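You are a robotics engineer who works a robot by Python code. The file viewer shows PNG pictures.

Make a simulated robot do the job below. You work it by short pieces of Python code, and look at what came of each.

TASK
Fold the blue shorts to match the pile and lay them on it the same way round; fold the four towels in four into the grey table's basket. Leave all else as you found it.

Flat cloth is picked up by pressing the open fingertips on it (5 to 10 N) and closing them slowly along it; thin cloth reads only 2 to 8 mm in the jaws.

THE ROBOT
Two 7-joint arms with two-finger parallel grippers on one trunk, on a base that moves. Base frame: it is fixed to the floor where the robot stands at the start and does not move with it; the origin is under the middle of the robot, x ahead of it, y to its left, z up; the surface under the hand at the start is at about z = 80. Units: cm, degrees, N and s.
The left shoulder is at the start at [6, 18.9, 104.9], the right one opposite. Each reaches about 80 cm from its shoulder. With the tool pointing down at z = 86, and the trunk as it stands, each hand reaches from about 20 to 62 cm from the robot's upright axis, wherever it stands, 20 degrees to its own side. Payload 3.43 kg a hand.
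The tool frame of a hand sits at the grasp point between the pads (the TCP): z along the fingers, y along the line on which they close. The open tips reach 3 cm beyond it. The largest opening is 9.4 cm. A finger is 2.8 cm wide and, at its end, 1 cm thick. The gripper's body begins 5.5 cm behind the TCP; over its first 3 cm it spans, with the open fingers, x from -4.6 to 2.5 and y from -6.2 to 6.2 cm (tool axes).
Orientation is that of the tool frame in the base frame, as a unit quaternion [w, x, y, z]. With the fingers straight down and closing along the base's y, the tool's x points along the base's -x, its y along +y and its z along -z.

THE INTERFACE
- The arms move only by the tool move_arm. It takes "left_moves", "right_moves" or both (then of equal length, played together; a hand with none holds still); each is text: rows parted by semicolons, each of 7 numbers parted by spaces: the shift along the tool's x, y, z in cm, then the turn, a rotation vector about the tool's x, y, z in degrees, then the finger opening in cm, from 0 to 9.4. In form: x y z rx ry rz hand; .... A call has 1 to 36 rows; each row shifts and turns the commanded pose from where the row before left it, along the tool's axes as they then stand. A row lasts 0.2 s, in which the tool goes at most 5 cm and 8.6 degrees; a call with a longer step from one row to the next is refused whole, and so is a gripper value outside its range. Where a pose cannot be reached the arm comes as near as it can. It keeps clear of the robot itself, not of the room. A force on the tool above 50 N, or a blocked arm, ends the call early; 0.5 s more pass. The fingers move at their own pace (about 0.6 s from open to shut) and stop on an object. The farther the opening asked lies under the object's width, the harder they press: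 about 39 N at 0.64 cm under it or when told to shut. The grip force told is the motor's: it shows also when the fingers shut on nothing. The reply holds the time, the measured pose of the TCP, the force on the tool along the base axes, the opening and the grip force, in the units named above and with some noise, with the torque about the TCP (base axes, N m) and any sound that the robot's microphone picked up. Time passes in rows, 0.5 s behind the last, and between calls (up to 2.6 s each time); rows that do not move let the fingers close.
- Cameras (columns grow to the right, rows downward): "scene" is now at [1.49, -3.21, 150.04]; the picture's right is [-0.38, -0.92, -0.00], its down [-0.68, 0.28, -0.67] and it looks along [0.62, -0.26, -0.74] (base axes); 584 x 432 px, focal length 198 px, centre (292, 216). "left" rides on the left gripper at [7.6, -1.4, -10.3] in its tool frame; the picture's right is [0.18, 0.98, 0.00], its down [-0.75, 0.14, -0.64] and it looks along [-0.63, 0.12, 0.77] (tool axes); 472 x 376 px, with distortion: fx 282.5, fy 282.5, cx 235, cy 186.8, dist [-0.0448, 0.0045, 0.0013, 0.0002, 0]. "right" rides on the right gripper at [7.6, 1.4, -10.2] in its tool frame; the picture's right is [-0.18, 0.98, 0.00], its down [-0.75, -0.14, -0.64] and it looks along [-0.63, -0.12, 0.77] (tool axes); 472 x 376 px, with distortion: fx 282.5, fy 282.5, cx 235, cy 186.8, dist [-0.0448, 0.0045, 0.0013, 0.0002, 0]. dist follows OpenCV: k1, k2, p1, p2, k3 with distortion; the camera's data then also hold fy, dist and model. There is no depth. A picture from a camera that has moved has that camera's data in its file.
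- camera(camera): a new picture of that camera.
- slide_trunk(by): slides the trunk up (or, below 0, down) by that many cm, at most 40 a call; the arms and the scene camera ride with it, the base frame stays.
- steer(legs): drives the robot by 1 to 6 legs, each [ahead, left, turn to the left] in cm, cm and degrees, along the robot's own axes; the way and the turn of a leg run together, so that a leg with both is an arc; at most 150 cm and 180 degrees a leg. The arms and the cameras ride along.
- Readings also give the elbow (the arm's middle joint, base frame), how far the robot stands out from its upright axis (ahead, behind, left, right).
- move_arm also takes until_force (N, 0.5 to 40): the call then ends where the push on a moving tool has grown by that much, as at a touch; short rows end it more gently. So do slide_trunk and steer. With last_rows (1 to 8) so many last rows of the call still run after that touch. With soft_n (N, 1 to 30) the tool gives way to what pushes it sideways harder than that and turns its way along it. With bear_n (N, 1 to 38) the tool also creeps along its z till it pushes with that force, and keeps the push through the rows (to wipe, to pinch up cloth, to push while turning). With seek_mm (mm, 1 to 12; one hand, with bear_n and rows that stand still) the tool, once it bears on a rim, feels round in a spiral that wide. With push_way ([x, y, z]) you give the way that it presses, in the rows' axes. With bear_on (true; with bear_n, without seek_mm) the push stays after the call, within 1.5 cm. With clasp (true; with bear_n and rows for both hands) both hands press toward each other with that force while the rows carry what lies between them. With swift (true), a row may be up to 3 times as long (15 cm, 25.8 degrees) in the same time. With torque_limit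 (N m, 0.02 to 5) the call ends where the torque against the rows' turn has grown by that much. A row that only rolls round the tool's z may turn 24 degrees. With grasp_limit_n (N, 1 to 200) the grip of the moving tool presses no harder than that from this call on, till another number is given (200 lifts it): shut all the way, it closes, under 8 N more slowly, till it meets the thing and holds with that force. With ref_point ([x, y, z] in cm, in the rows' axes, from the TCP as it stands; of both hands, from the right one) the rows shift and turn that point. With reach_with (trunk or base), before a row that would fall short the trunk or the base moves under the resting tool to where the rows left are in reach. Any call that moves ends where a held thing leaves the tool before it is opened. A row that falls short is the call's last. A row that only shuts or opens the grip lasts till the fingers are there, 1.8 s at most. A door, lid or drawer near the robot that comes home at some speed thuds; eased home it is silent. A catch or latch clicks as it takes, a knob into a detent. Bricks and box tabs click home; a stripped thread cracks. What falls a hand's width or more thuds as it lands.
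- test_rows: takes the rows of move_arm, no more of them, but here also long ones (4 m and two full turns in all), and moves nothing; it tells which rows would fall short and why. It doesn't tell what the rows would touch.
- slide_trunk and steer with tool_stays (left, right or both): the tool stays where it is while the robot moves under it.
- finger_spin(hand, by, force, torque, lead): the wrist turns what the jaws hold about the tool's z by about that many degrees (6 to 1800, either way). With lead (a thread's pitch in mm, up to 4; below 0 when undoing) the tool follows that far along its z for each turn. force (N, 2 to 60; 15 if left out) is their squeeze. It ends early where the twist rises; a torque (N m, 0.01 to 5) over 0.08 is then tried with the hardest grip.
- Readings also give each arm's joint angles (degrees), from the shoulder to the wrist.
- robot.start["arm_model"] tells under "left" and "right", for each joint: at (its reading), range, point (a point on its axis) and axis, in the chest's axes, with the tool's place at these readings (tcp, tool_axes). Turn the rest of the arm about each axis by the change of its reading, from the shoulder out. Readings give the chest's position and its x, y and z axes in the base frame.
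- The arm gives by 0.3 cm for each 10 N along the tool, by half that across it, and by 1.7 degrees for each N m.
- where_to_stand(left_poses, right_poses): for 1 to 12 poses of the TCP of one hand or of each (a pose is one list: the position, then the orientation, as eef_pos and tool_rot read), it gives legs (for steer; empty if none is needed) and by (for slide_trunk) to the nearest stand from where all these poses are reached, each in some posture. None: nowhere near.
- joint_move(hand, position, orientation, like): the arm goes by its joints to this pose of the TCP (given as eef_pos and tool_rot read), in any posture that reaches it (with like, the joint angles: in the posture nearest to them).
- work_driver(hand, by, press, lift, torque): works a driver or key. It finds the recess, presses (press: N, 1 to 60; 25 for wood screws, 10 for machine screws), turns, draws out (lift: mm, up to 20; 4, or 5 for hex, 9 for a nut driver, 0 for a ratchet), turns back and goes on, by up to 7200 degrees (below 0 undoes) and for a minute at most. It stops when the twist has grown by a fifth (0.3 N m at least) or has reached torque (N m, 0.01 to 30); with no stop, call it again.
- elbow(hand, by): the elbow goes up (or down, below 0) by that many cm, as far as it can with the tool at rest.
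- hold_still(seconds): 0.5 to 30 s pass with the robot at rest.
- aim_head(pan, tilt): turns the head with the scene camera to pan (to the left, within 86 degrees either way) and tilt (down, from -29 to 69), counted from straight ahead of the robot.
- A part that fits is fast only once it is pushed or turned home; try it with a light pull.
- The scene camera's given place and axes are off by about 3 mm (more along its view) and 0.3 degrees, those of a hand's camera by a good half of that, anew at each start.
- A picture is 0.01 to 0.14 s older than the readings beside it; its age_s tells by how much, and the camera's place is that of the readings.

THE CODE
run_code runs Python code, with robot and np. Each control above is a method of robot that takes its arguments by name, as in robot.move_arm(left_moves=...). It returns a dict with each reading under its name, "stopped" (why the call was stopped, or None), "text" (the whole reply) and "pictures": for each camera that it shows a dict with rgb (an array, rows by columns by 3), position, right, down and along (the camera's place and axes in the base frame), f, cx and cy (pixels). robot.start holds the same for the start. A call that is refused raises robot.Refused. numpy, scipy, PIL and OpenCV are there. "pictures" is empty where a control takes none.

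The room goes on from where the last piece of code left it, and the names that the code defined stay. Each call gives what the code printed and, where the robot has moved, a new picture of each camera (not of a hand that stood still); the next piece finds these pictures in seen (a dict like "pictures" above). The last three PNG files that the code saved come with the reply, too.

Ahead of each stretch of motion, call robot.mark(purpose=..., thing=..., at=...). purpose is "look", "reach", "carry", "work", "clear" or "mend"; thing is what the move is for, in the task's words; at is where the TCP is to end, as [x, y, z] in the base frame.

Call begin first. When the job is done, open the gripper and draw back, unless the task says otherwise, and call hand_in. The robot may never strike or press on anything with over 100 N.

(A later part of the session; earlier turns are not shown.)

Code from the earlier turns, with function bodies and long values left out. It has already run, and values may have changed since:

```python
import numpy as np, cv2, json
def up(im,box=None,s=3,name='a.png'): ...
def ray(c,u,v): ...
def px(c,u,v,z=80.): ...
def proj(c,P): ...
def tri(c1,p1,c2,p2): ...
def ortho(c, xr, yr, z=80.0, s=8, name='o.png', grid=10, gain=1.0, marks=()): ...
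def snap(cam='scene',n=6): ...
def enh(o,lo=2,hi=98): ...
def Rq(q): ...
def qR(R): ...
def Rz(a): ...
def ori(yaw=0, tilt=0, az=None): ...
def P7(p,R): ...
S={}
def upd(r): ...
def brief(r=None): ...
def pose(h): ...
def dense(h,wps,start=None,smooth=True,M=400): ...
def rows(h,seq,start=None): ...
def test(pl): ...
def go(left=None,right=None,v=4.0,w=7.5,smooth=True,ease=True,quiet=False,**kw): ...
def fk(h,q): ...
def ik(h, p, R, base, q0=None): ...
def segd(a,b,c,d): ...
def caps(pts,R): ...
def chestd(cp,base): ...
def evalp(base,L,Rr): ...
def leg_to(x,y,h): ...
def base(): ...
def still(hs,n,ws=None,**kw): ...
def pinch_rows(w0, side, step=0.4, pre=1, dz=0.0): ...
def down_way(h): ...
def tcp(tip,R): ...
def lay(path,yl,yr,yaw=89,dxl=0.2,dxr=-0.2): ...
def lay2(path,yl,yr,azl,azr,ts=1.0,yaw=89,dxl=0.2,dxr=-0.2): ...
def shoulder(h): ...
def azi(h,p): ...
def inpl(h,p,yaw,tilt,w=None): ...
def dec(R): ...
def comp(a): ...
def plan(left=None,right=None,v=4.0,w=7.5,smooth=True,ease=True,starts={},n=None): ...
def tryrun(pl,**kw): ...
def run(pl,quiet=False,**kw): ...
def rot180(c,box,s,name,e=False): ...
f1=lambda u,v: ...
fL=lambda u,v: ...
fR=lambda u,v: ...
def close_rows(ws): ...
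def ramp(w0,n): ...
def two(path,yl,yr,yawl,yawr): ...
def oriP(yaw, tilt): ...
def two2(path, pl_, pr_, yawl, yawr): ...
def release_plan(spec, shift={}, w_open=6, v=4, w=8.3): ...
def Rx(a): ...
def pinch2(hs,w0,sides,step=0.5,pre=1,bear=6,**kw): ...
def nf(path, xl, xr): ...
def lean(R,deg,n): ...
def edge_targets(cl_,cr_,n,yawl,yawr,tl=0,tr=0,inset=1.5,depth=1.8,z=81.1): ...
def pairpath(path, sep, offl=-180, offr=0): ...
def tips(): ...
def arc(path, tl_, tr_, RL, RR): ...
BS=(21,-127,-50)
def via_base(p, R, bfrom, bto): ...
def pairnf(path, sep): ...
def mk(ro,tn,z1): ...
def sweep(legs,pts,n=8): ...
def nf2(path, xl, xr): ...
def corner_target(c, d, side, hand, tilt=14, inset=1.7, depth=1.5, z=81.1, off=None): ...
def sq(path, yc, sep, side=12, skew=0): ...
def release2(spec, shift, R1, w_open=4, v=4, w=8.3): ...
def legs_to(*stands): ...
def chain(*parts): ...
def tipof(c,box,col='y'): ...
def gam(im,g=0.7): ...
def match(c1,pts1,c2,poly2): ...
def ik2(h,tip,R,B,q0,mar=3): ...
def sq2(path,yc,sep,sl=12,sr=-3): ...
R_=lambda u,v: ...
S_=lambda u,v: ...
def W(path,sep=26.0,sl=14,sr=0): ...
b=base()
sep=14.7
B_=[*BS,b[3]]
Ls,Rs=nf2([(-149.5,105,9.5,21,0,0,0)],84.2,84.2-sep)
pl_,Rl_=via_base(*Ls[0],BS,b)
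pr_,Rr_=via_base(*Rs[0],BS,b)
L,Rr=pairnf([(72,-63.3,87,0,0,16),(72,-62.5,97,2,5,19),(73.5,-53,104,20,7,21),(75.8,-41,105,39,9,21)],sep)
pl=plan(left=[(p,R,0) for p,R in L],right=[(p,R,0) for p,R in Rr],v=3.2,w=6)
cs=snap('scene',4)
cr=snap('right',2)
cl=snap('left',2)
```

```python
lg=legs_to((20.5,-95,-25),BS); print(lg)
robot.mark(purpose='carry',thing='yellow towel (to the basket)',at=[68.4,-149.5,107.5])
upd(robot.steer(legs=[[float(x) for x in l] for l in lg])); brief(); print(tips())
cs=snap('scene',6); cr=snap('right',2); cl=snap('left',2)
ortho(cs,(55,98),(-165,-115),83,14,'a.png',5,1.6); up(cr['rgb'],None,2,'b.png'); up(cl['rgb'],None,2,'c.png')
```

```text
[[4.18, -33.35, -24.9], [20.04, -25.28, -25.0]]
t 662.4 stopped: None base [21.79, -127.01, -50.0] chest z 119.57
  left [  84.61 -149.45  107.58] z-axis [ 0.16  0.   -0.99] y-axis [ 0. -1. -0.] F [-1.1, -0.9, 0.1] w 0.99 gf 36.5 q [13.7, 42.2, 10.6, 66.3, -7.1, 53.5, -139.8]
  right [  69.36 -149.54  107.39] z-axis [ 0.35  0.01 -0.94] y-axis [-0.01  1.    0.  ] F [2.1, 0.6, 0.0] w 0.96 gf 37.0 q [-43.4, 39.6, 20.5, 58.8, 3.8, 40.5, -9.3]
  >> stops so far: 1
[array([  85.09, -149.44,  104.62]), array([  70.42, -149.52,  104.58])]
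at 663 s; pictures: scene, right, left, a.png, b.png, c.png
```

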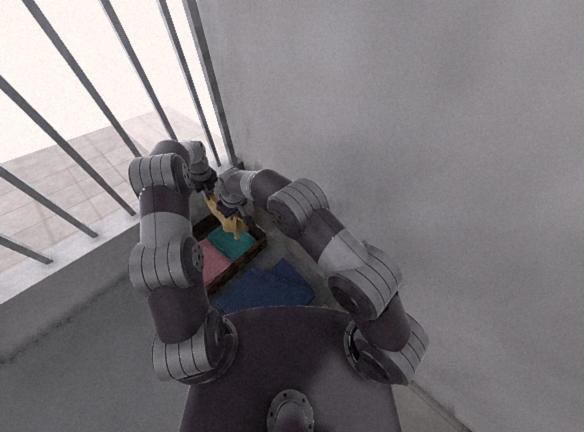

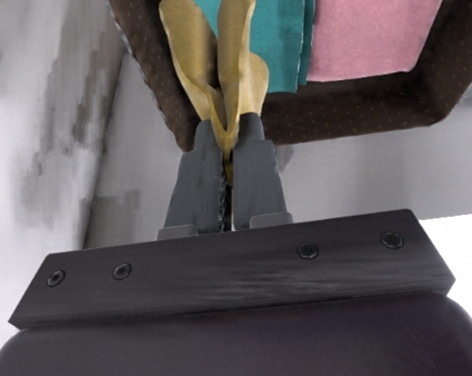

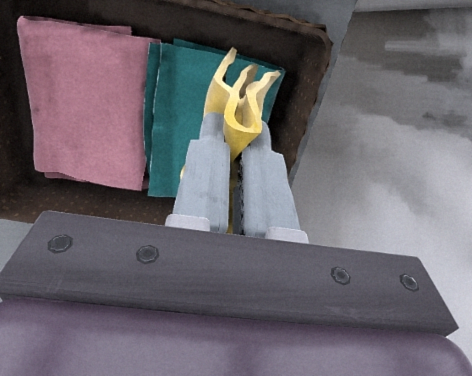

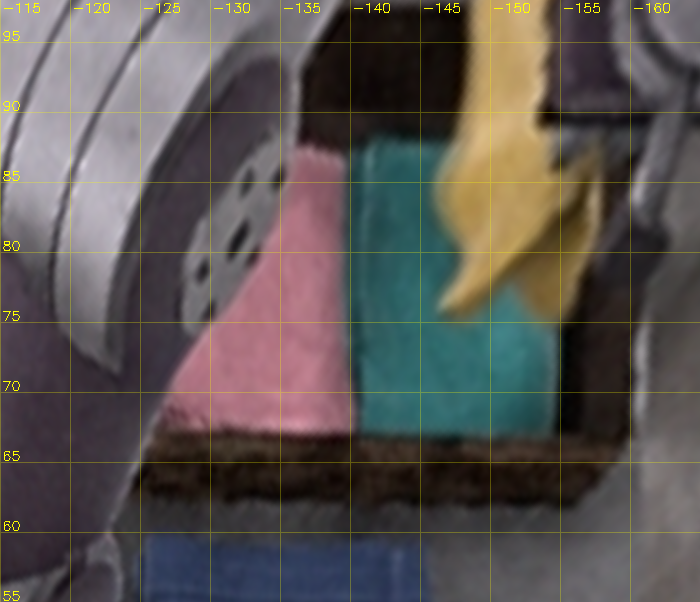

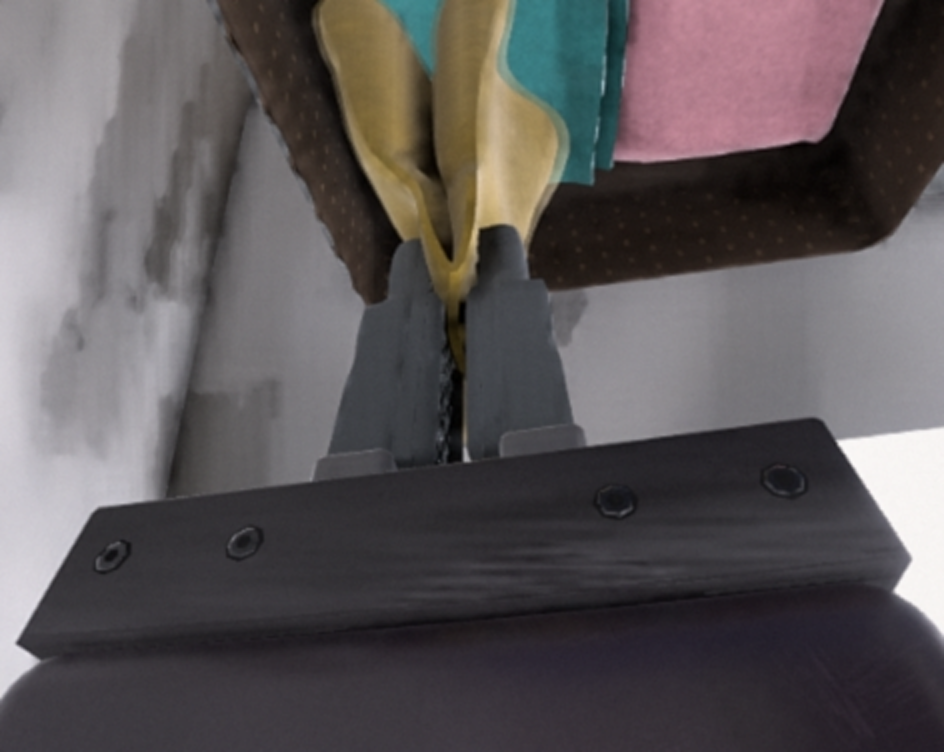

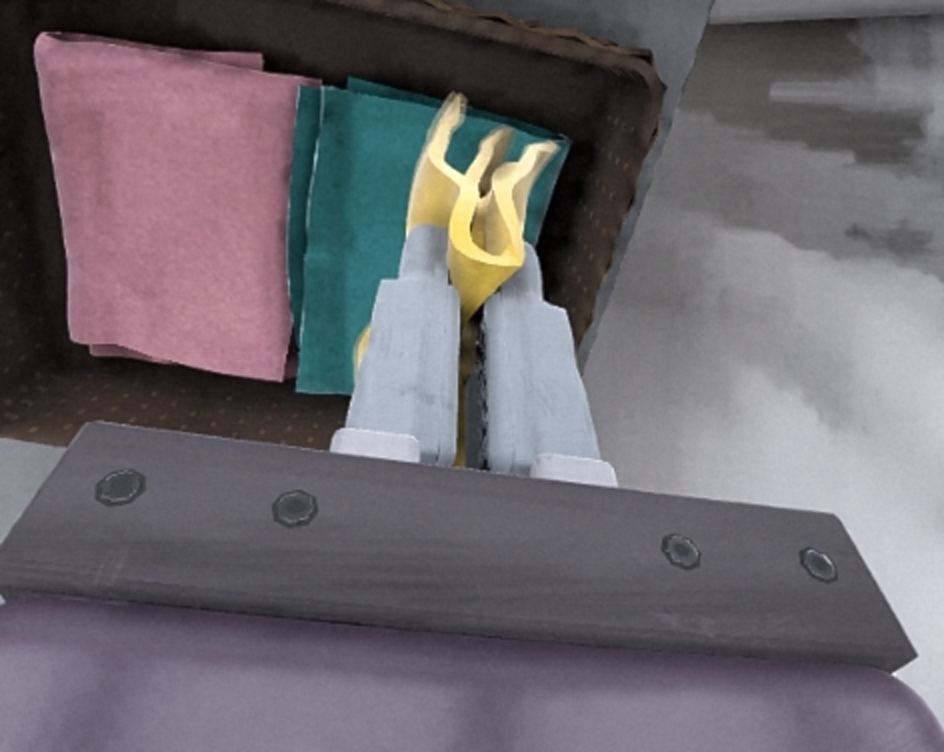

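```python
cl=snap('left',4); cr=snap('right',4)
ortho(cl,(60,95),(-162,-118),83,20,'a.png',5,1.2); ortho(cl,(60,95),(-162,-118),90.5,20,'b.png',5,1.6); ortho(cr,(60,95),(-162,-118),83,20,'c.png',5,1.2)
```

```text
at 666 s; pictures: a.png, b.png, c.png
```

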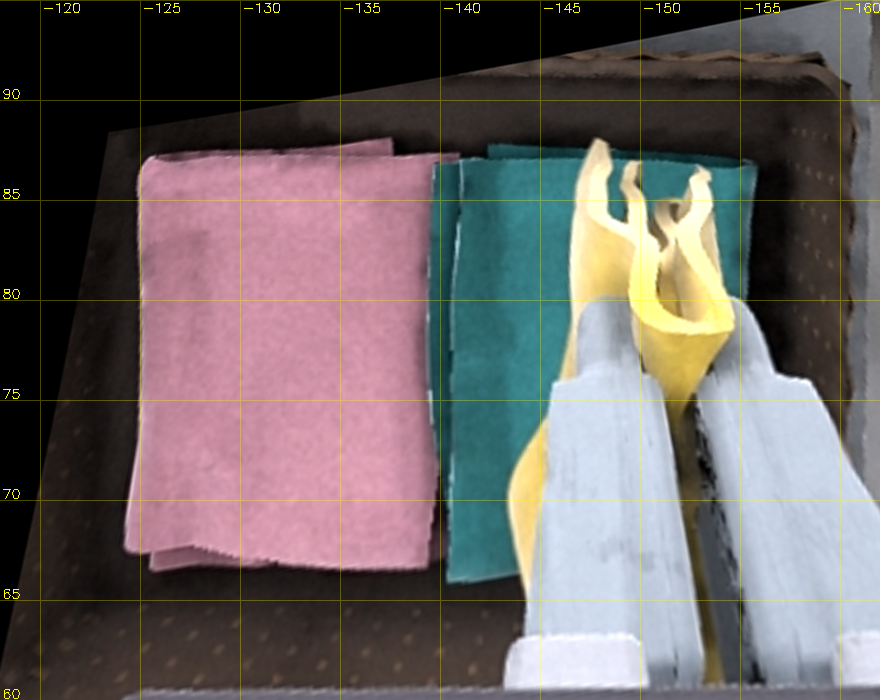

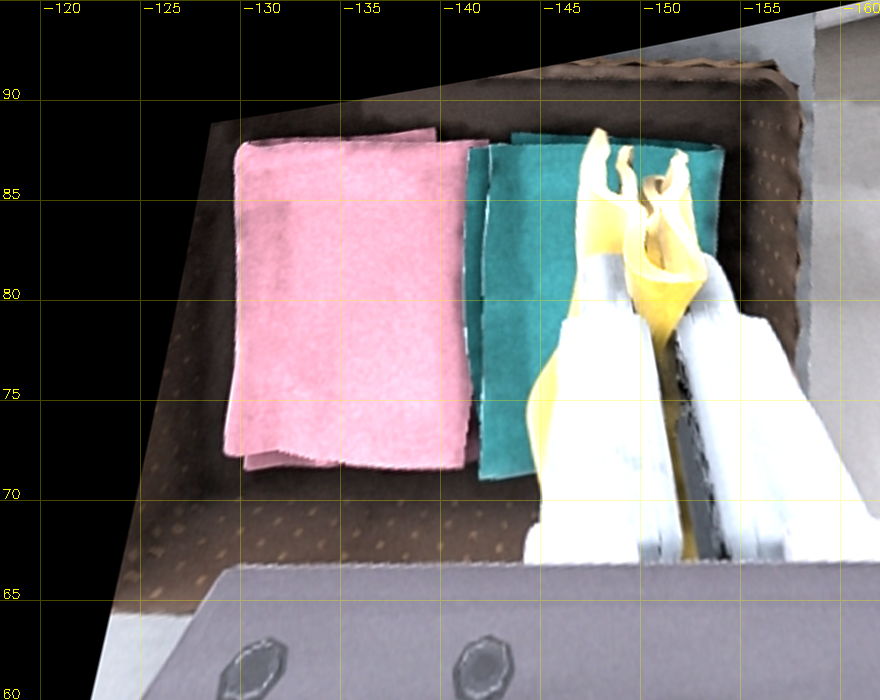

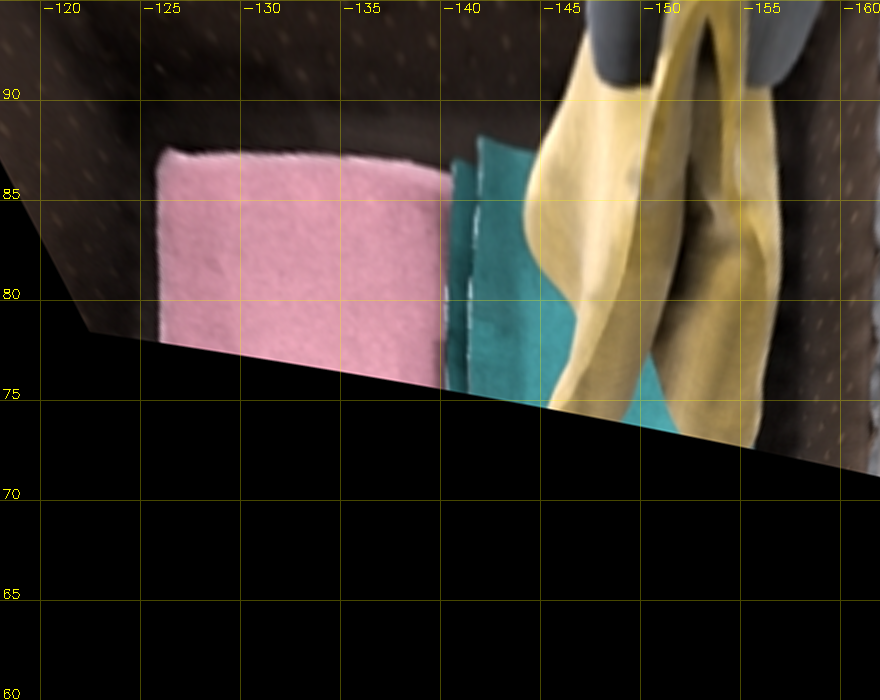

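```python
path=[(-149.8,100,8,20,0,0,0),(-148.8,97.1,7,20,0,0,0),(-145,95.7,6,20,0,0,0),(-140.5,94.2,6,19,0,0,0),(-136.5,92.3,6,19,0,0,0),(-132,89,5,19,0,0,0),(-128.7,85.6,4,19,0,0,0)]
L,Rr=nf2(path,84.1,69.4)
pl=plan(left=[(p,R,0) for p,R in L],right=[(p,R,0) for p,R in Rr],v=2.6,w=6)
print(len(pl['left']),[evalp(base(),a[:2],c[:2])[2:] for a,c in list(zip(pl['left'],pl['right']))[-3:]])
robot.mark(purpose='carry',thing='yellow towel (into the basket)',at=[float(x) for x in Rr[-1][0]])
tryrun(pl); print(tips())
cs=snap('scene',6); cr=snap('right',2); cl=snap('left',2)
ortho(cs,(55,98),(-165,-115),84,14,'a.png',5,1.6); up(cr['rgb'],None,2,'b.png'); up(cl['rgb'],None,2,'c.png')
```

```text
14 [(np.float64(1.5), np.float64(7.9)), (np.float64(0.9), np.float64(6.1)), (np.float64(0.5), np.float64(5.2))]
t 669.1 stopped: None base [21.79, -127.01, -50.0] chest z 119.56
  left [  83.82 -128.66   88.57] z-axis [ 0.07 -0.   -1.  ] y-axis [-0. -1.  0.] F [-2.2, -1.0, 0.4] w 0.99 gf 36.1 q [37.6, 46.3, 27.2, 79.7, -1.8, 22.5, -166.2]
  right [  68.49 -128.7    88.42] z-axis [ 0.33 -0.   -0.95] y-axis [0. 1. 0.] F [3.4, -0.2, 0.6] w 0.96 gf 37.1 q [-66.6, 64.7, 22.3, 45.7, -11.3, 29.4, 26.0]
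  >> left joints allow a turn about the tool's z of: [0.0, -330.0]
  >> right joints allow a turn about the tool's z of: [140.0, -200.0]
  >> stops so far: 1
[array([  84.04, -128.67,   85.58]), array([  69.47, -128.7 ,   85.58])]
at 669 s; pictures: scene, right, left, a.png, b.png, c.png
```

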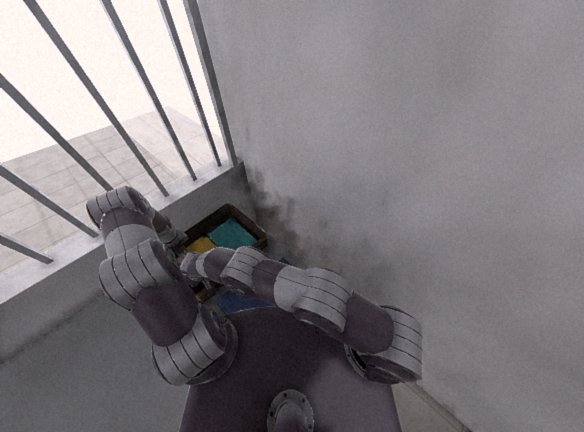

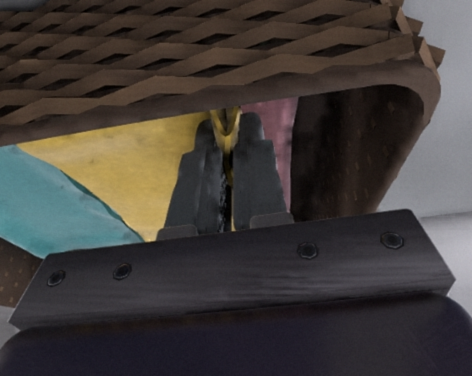

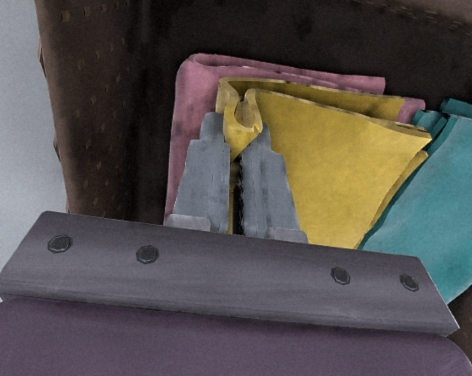

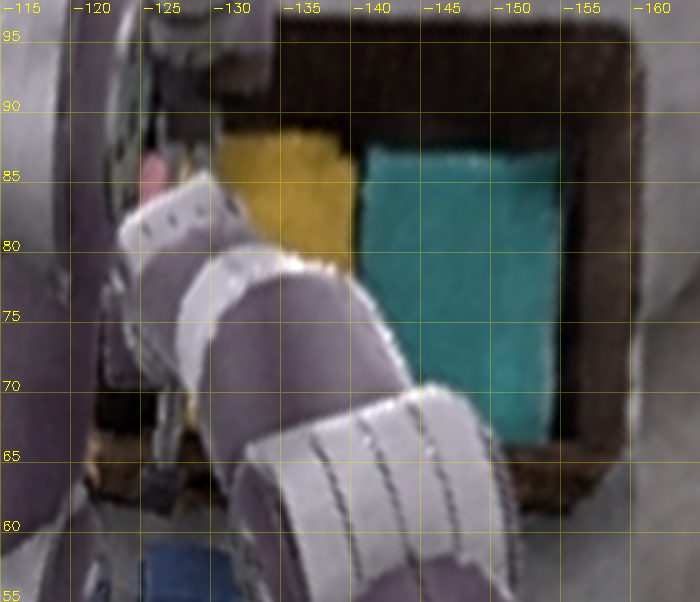

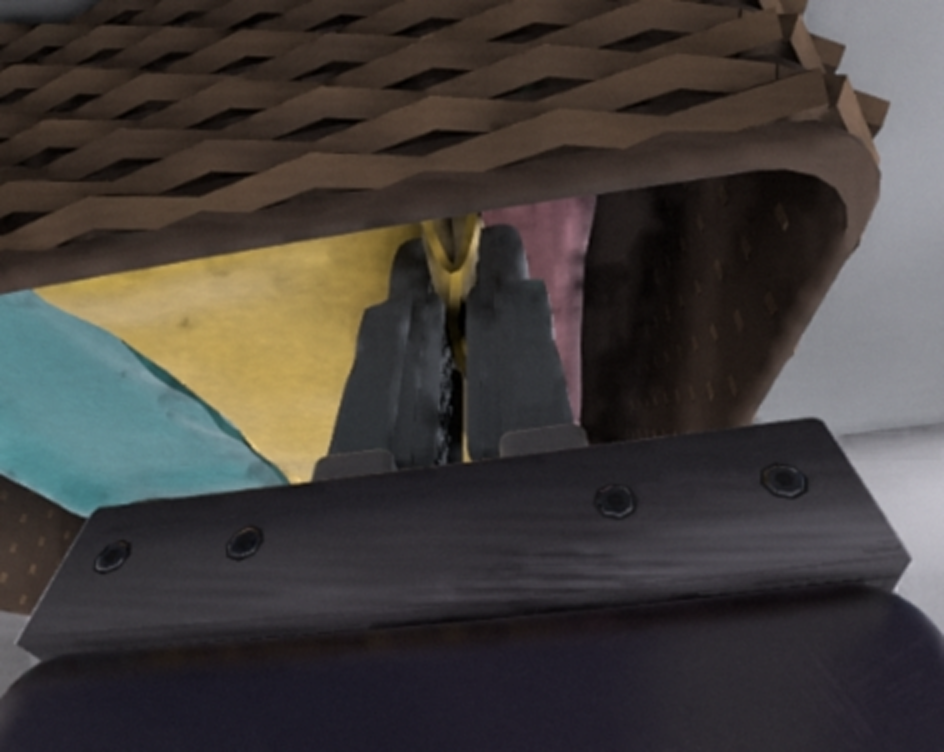

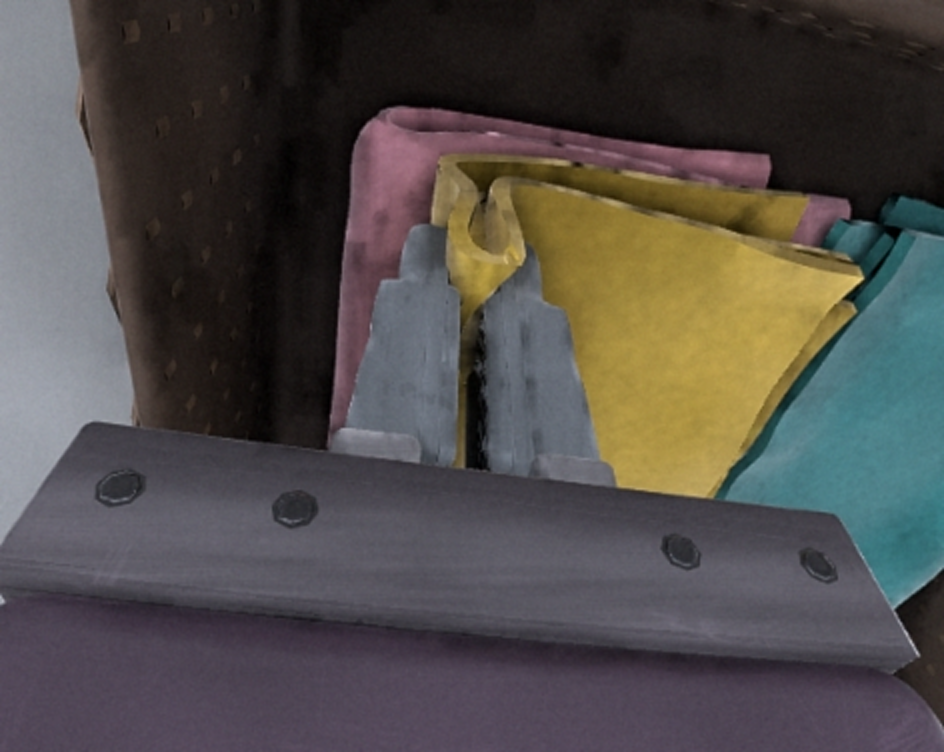

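```python
L,Rr=nf2([(-127.6,91,4,19,0,0,0),(-133,101,8,20,0,0,0)],84.1,69.2)
spec={'left':[(p,R,4) for p,R in L],'right':[(p,R,4) for p,R in Rr]}
pl=release_plan(spec,{'left':[0,1.6,0.3],'right':[0,1.6,0.3]},w_open=4.0,v=3.2)
robot.mark(purpose='clear',thing='yellow towel',at=[float(x) for x in Rr[-1][0]])
tryrun(pl); print(tips())
cs=snap('scene',6); cr=snap('right',3); cl=snap('left',3)
ortho(cl,(60,95),(-162,-118),84.5,20,'a.png',5,1.2); up(cr['rgb'],None,2,'b.png'); up(cl['rgb'],None,2,'c.png')
```

```text
t 673.1 stopped: None base [21.79, -127.01, -50.0] chest z 119.56
  left [  83.76 -133.17  104.03] z-axis [ 0.14  0.   -0.99] y-axis [ 0. -1. -0.] F [0.2, -0.6, 0.2] w 3.97 gf 0.0 q [31.1, 27.5, 21.3, 87.1, -4.7, 36.6, -157.7]
  right [  68.19 -132.99  103.84] z-axis [ 0.34  0.   -0.94] y-axis [-0.  1. -0.] F [1.0, 0.7, 0.6] w 3.97 gf 0.1 q [-62.1, 42.1, 22.3, 58.9, -6.7, 37.6, 16.9]
  >> left joints allow a turn about the tool's z of: [10.0, -330.0]
  >> right joints allow a turn about the tool's z of: [150.0, -190.0]
  >> stops so far: 1
[array([  84.18, -133.16,  101.06]), array([  69.2 , -132.99,  101.02])]
at 673 s; pictures: scene, right, left, a.png, b.png, c.png
```

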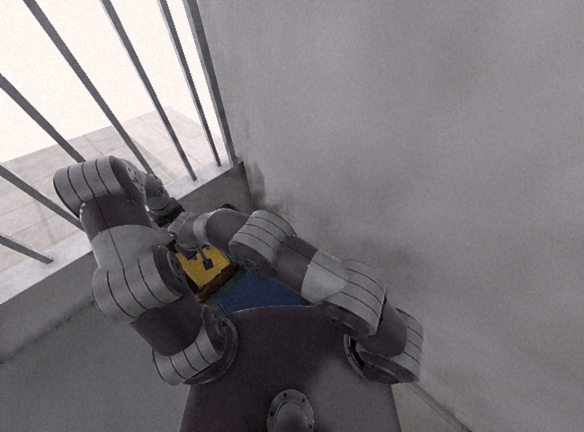

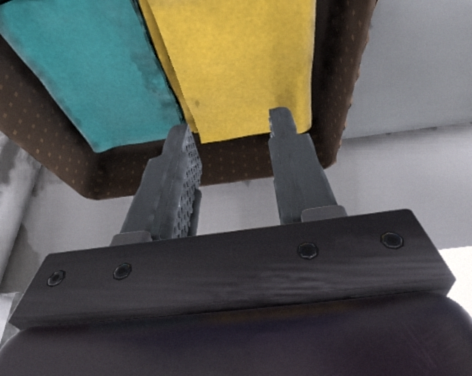

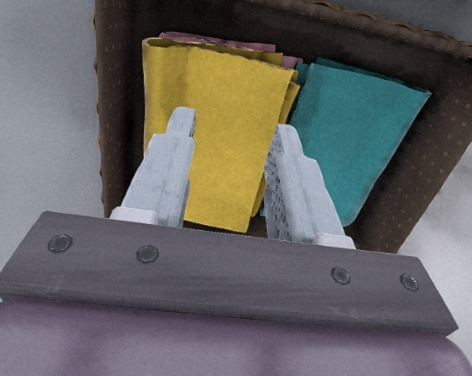

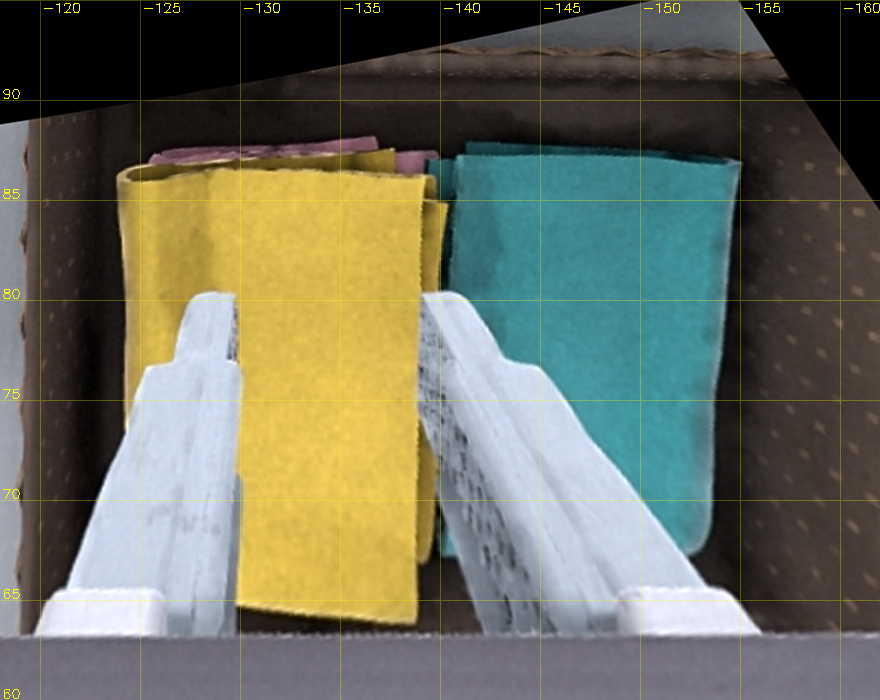

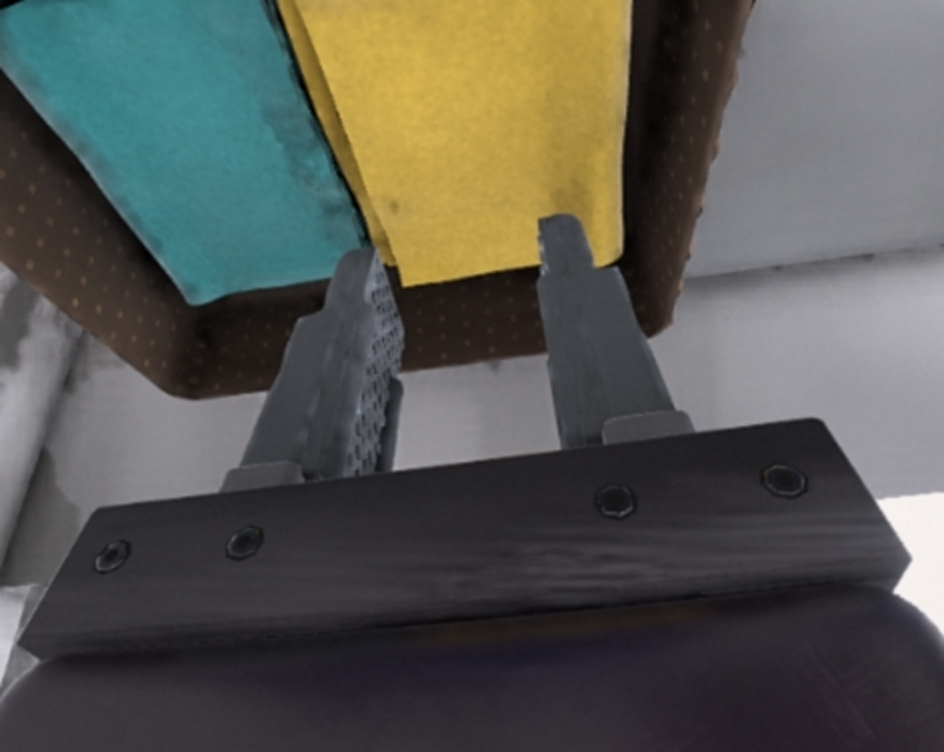

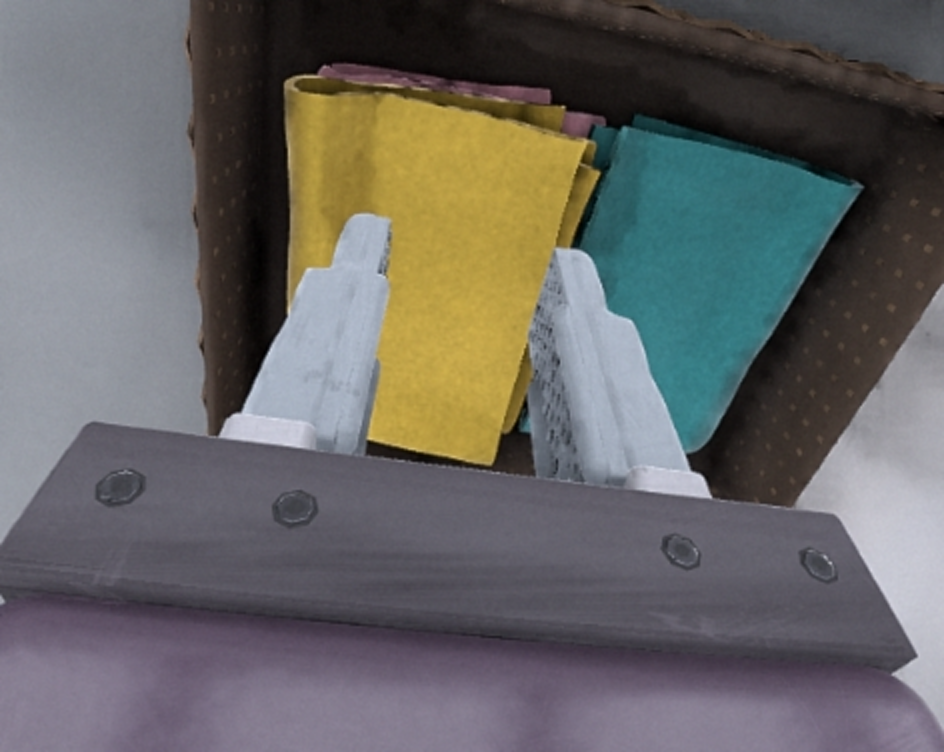

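```python
lg=legs_to((18,-92,-6),(14,-41,0)); print(lg)
robot.mark(purpose='reach',thing='beige towel',at=[48.,-9.,104.])
upd(robot.steer(legs=[[float(x) for x in l] for l in lg])); brief(); print(tips())
cs=snap('scene',6); cr=snap('right',4); cl=snap('left',4)
up(gam(cs['rgb'],0.8),(60,150,300,330),4,'a.png'); up(cr['rgb'],None,2,'b.png'); up(cl['rgb'],None,2,'c.png')
```

```text
[[-20.28, 29.86, 44.0], [-6.67, 50.74, 6.0]]
t 678.7 stopped: None base [14.72, -41.56, -0.5] chest z 119.56
  left [ 59.74   1.27 103.99] z-axis [ 0.09  0.11 -0.99] y-axis [ 0.76 -0.65 -0.  ] F [1.0, -0.4, 0.4] w 3.97 gf 0.0 q [31.1, 27.5, 21.3, 87.2, -4.7, 36.5, -157.8]
  right [ 49.39 -10.43 103.8 ] z-axis [ 0.22  0.26 -0.94] y-axis [-0.76  0.65 -0.  ] F [0.3, 1.0, 0.4] w 3.97 gf 0.1 q [-62.2, 41.8, 22.5, 59.1, -7.1, 37.1, 17.3]
  >> stops so far: 1
[array([ 60.  ,   1.59, 101.02]), array([ 50.06,  -9.65, 100.98])]
at 679 s; pictures: scene, right, left, a.png, b.png, c.png
```

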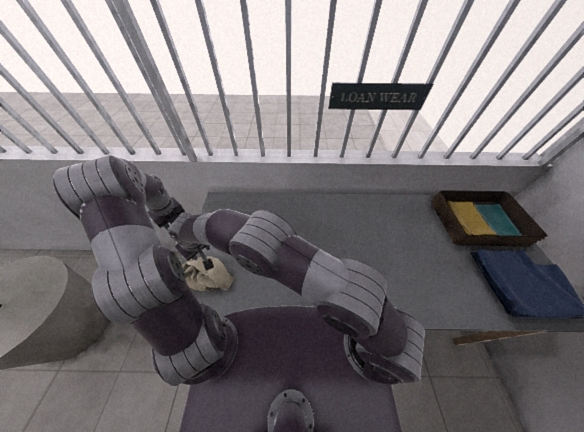

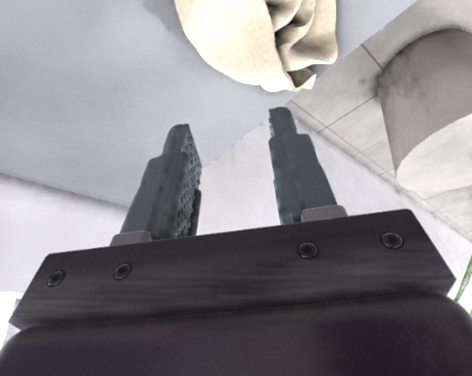

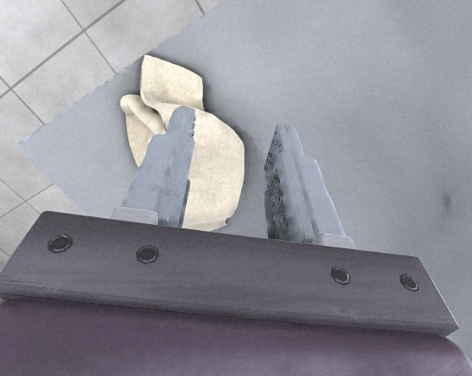

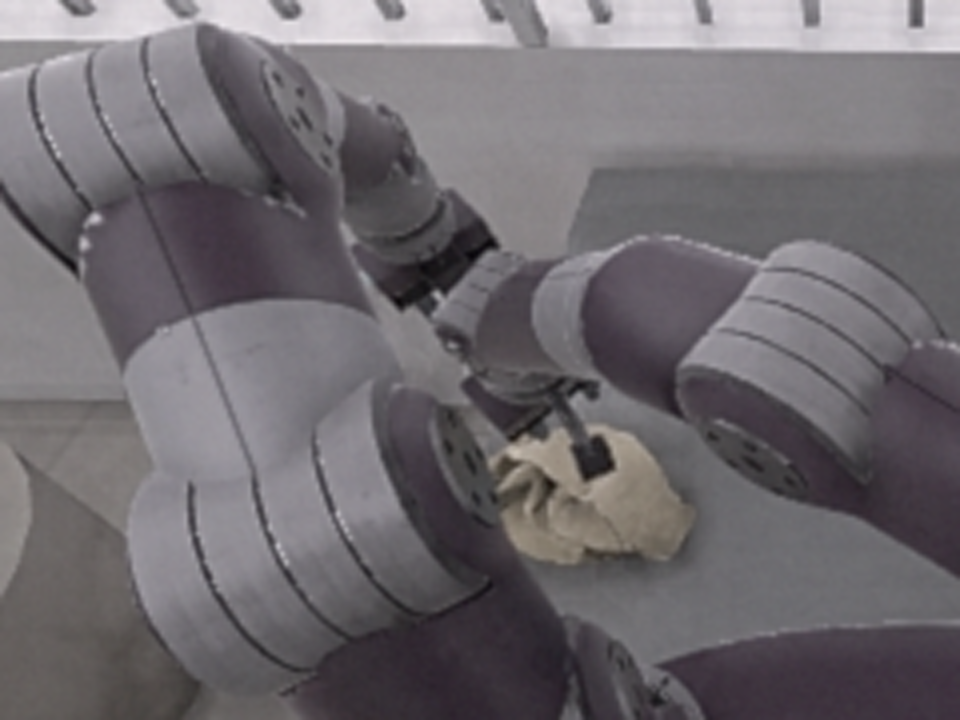

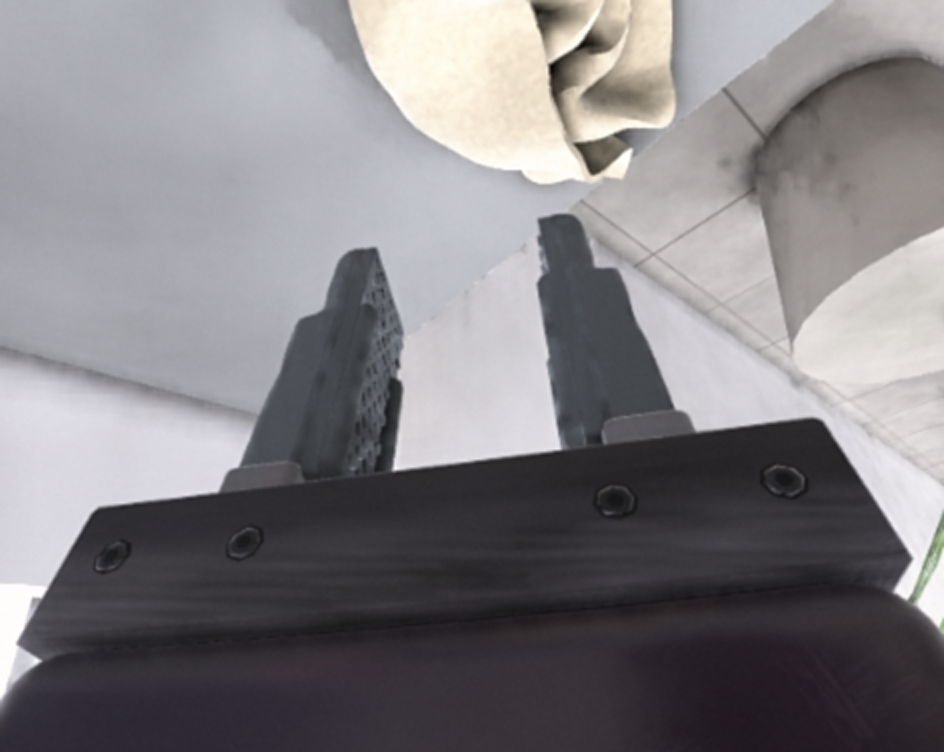

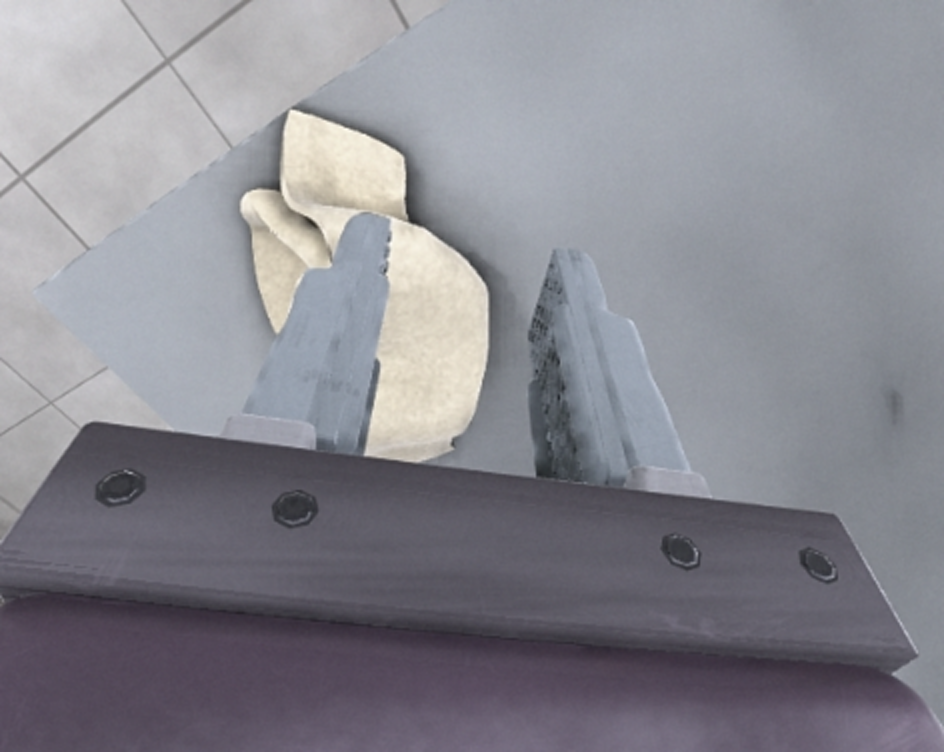

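```python
cs=snap('scene',12); cr=snap('right',6); cl=snap('left',6)
cB=(cs,cl,cr)
def con(im,lo=110,hi=255,g=1.5): return (255*np.clip((im.astype(float)-lo)/(hi-lo),0,1)**g).astype(np.uint8)
up(con(cl['rgb'],60,255,1.6),(105,40,265,240),5,'a.png'); up(con(cr['rgb'],40,255,1.6),(165,0,355,105),5,'b.png'); up(con(cs['rgb'],30,190,1.0),(175,245,245,300),14,'c.png')
print(cl['position'],cr['position'],cs['position'])
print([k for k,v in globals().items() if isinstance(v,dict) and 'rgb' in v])
```

```text
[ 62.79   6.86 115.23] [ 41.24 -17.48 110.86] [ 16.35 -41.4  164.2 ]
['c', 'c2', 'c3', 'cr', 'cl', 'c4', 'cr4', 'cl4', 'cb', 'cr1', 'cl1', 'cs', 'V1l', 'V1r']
at 679 s; pictures: a.png, b.png, c.png
```

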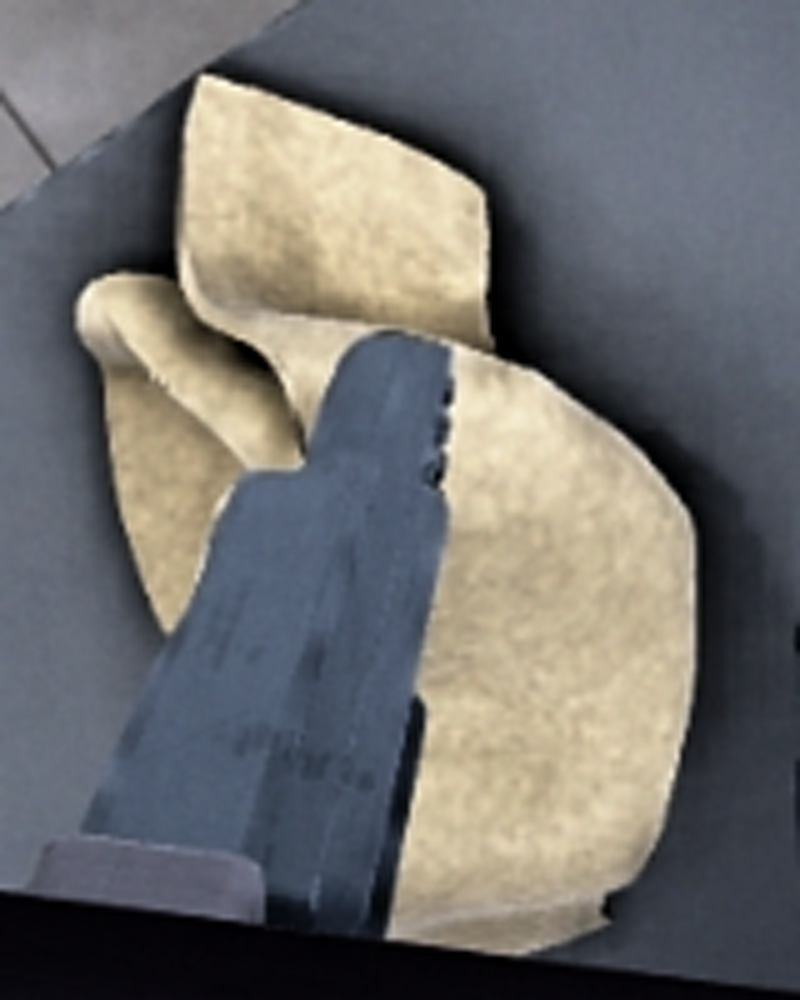

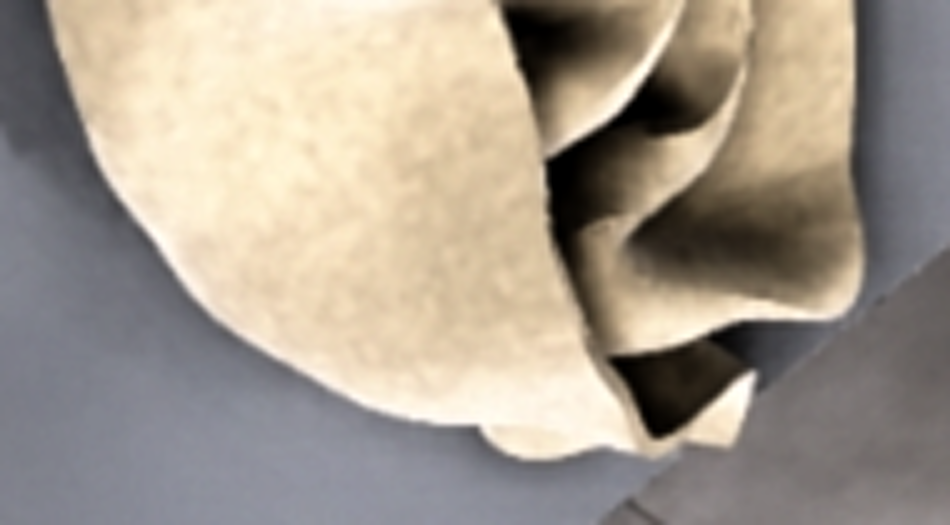

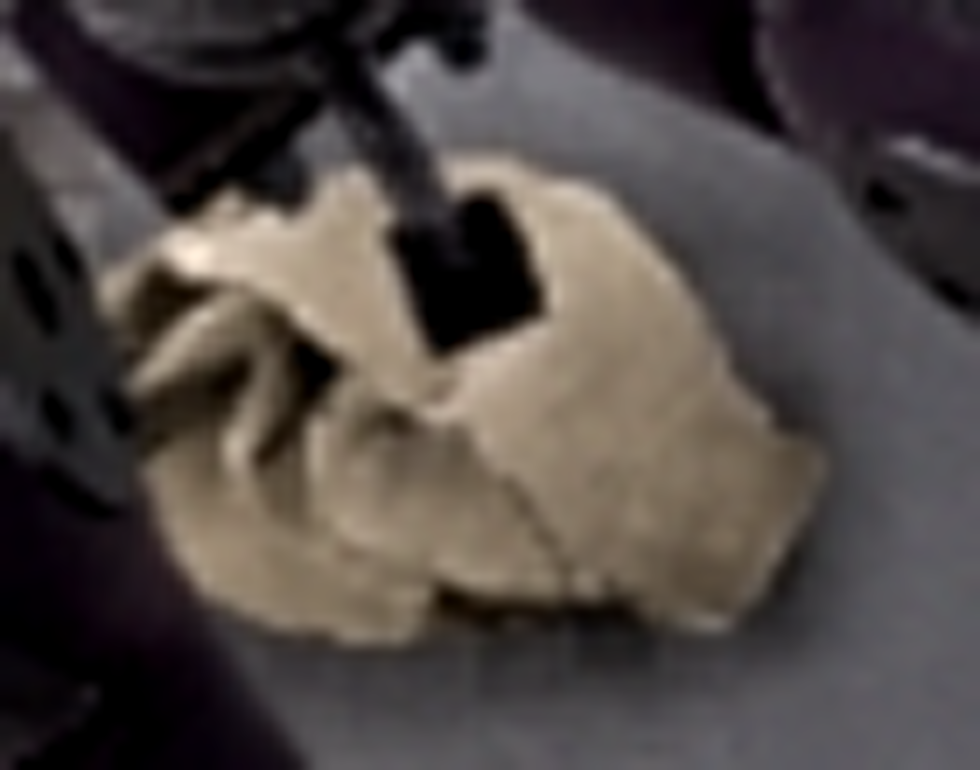

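```python
Lc=lambda u,v:(105+u/5-0.4,40+v/5-0.4); Rc=lambda u,v:(165+u/5-0.4,v/5-0.4); Sc=lambda u,v:(175+u/14-0.46,245+v/14-0.46)
print('A',tri(cl,Lc(205,75),cr,Rc(735,447)), tri(cl,Lc(205,75),cr,Rc(755,372)))
print('A-far fold',tri(cl,Lc(485,195),cr,Rc(530,460)))
print('hem from A'); Hm=match(cl,[Lc(*p) for p in[(190,120),(180,200),(182,270),(205,320),(255,345),(285,390),(303,450)]],cr,[Rc(*p) for p in[(735,447),(755,372),(700,415),(660,440),(635,420),(600,360),(560,250),(540,140),(500,0)]])
print('hem over top'); Hm2=match(cr,[Rc(*p) for p in[(600,360),(560,250),(545,170),(525,80),(500,2)]],cs,[Sc(*p) for p in[(170,260),(260,290),(330,345),(430,415),(500,480),(570,580)]])
print('B?',tri(cl,Lc(608,922),cs,Sc(825,455)),tri(cl,Lc(608,922),cs,Sc(725,630)))
for uv in ((825,455),(725,630),(620,615),(570,580),(770,420)): print(uv,px(cs,*Sc(*uv),80.8),px(cs,*Sc(*uv),83))
for uv in ((608,922),(605,895),(530,955),(695,540),(660,850)): print(uv,px(cl,*Lc(*uv),80.8),px(cl,*Lc(*uv),83))
print('table edge',px(cl,17,145,80.2),px(cl,222,0,80.2),px(cr,416,0,80.2),px(cr,205,167,80.2))
```

```text
A (array([53.22,  7.93, 81.73]), np.float64(0.3768692217238799)) (array([52.38,  8.15, 79.38]), np.float64(0.03467208932062063))
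A-far fold (array([56.79,  3.05, 82.34]), np.float64(0.5378037144386646))
hem from A
[142.6  63.6] [51.91  7.43 80.45] 0.29 0.99
[140.6  79.6] [51.25  6.14 82.14] 0.49 0.99
[141.   93.6] [50.79  5.   83.5 ] 0.43 0.99
[145.6 103.6] [50.78  4.11 84.63] 0.0 0.83
[155.6 108.6] [51.65  3.21 85.4 ] 0.01 1.95
[161.6 117.6] [51.97  2.26 86.42] 0.0 2.68
[165.2 129.6] [51.85  1.2  87.36] 0.01 3.29
hem over top
[284.6  71.6] [53.44  2.46 82.28] 0.0 0.67
[276.6  49.6] [52.52  0.38 80.9 ] 0.02 1.64
[273.6  33.6] [51.15 -1.65 81.47] 0.02 2.21
[269.6  15.6] [49.92 -3.55 81.82] 0.01 2.68
[264.6   0. ] [49.55 -4.38 80.35] 0.0 3.11
B? (array([ 48.08, -16.95,  81.36]), np.float64(0.15719390757795174)) (array([ 45.46, -16.07,  80.16]), np.float64(5.5666988236004356))
(825, 455) [ 48.23 -16.74  80.8 ] [ 47.39 -17.39  83.  ]
(725, 630) [ 42.96 -14.7   80.8 ] [ 42.25 -15.4   83.  ]
(620, 615) [ 43.42 -11.5   80.8 ] [ 42.71 -12.29  83.  ]
(570, 580) [44.47 -9.78 80.8 ] [ 43.73 -10.62  83.  ]
(770, 420) [ 49.35 -14.85  80.8 ] [ 48.48 -15.55  83.  ]
(608, 922) [ 47.89 -17.4   80.8 ] [ 48.85 -15.85  83.  ]
(605, 895) [ 48.37 -16.43  80.8 ] [ 49.29 -14.94  83.  ]
(530, 955) [ 45.07 -17.26  80.8 ] [ 46.2  -15.72  83.  ]
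(695, 540) [56.62 -7.46 80.8 ] [57.02 -6.54 83.  ]
(660, 850) [ 50.7  -15.82  80.8 ] [ 51.47 -14.37  83.  ]
table edge [30.56  8.48 80.2 ] [62.89  8.2  80.2 ] [39.37  8.41 80.2 ] [78.08  7.64 80.2 ]
at 679 s; pictures: none, as the robot has not moved
```

```python
A=(53.2,7.9); Bc=(43,-14.7)
pA,RA,sA=corner_target(A,-122,+1,'left',14,1.6,1.2,81.3); pB,RB,sB=corner_target(Bc,73,-1,'right',14,1.6,1.2,81.3)
print(pA,dec(RA),sA,pB,dec(RB),sB)
for bs in ((14.7,-41.6,0),(10,-33,0),(10,-25,0),(6,-25,0),(10,-28,15),(8,-30,25),(4,-25,0)):
    for cz in (119.5,):
        B_=[*bs,cz]
        print(bs,evalp(B_,(pA,RA),(pB,RB)),np.round(ik('left',pA,RA,B_)[0]),np.round(ik('right',pB,RB,B_)[0]))
print([l for l in S['text'].split('\n') if l.startswith('stands')])
for uv in ((0,305),(70,290),(110,320),(60,352),(80,255)): print(uv,px(cs,*uv,0),px(cs,*uv,55))
```

```text
[53.63  6.6  84.21] [-122.37   -4.93  -13.44] 1 [ 44.26 -14.17  84.21] [73.37  6.91 12.53] -1
(14.7, -41.6, 0) (np.float64(0.3), np.float64(0.0), np.float64(2.6), np.float64(5.1)) [  44.   87.  -26.   87.    8.   45. -172.] [-63.  60.  25.  64.  -1.  17.  -9.]
(10, -33, 0) (np.float64(0.0), np.float64(0.0), np.float64(8.7), np.float64(8.9)) [  33.   59.   28.   61.   12.   44. -165.] [-52.  45.  47.  62.  11.  12. -32.]
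(10, -25, 0) (np.float64(0.0), np.float64(0.0), np.float64(10.2), np.float64(10.9)) [  24.   50.   39.   65.   17.   38. -160.] [-44.  49.  27.  94. -45.  -6.  16.]
(6, -25, 0) (np.float64(0.0), np.float64(0.0), np.float64(13.2), np.float64(11.4)) [  22.   58.   30.   60.   15.   43. -156.] [-40.  33.  68.  51.  20.  15. -52.]
(10, -28, 15) (np.float64(0.0), np.float64(0.0), np.float64(11.5), np.float64(12.1)) [   9.   62.   26.   56.   14.   47. -157.] [-36.  38.  47.  87. -28.  -6.   6.]
(8, -30, 25) (np.float64(0.5), np.float64(0.0), np.float64(11.6), np.float64(14.2)) [  -2.   88.  -12.   59.   12.   55. -154.] [-27.  37.  47.  87. -23.  -6.   1.]
(4, -25, 0) (np.float64(0.0), np.float64(0.0), np.float64(13.5), np.float64(12.7)) [  21.   62.   26.   56.   15.   46. -155.] [-38.  37.  62.  52.  20.  16. -54.]
['stands out: [50.0, 25.0, 52.0, 28.0]']
(0, 305) [ 58.43 184.33   0.  ] [ 44.33 108.72  55.  ]
(70, 290) [ 69.45 137.92   0.  ] [51.67 77.86 55.  ]
(110, 320) [47.14 93.37  0.  ] [36.83 48.23 55.  ]
(60, 352) [ 27.69 116.55   0.  ] [23.89 63.64 55.  ]
(80, 255) [100.78 150.02   0.  ] [72.5 85.9 55. ]
at 679 s; pictures: none, as the robot has not moved
```

```python
b=base(); BT=(4,-25,0); B_=[*BT,b[3]]
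hA=pA-8*RA[:,2]; hB=pB-8*RB[:,2]
print(hA,hB,evalp(B_,(hA,RA),(hB,RB)),np.round(ik('left',hA,RA,B_)[0]),np.round(ik('right',hB,RB,B_)[0]))
# the same base-relative poses from the present stand
qA=via_base(hA,RA,BT,b); qB=via_base(hB,RB,BT,b); print(qA[0],qB[0])
pl=plan(left=[(*qA,3.6)],right=[(*qB,3.6)],v=3.5)
print(len(pl['left']),test(pl))
for h in pl:
    q=np.array(S[h+'_joint angles'])
    for p,R,w in pl[h][1::2]+pl[h][-1:]:
        q,e,_=ik(h,p,R,base(),q); print(h,np.round(q),round(e,2))
```

```text
[54.31  8.46 91.96] [ 43.3  -15.9   91.96] (np.float64(0.0), np.float64(0.0), np.float64(15.0), np.float64(15.4)) [  23.   54.   22.   61.   13.   53. -154.] [-37.  22.  58.  69.  19.  18. -54.]
[65.45 -8.6  91.96] [ 54.18 -32.84  91.96]
9 every row is in reach
left [  29.   32.   21.   84.   -1.   39. -157.] 0.0
left [  27.   39.   20.   79.    4.   42. -156.] 0.0
left [  25.   46.   19.   74.    8.   46. -156.] 0.0
left [  23.   54.   17.   67.   12.   51. -154.] 0.0
left [  23.   56.   16.   65.   13.   52. -154.] 0.0
right [-58.  37.  27.  67.  -4.  30.   7.] 0.0
right [-53.  32.  33.  74.   1.  23.  -8.] 0.0
right [-46.  29.  40.  78.  10.  18. -28.] 0.0
right [-39.  26.  49.  76.  20.  16. -51.] 0.0
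right [-37.  26.  51.  75.  22.  16. -57.] 0.0
at 679 s; pictures: scene
```

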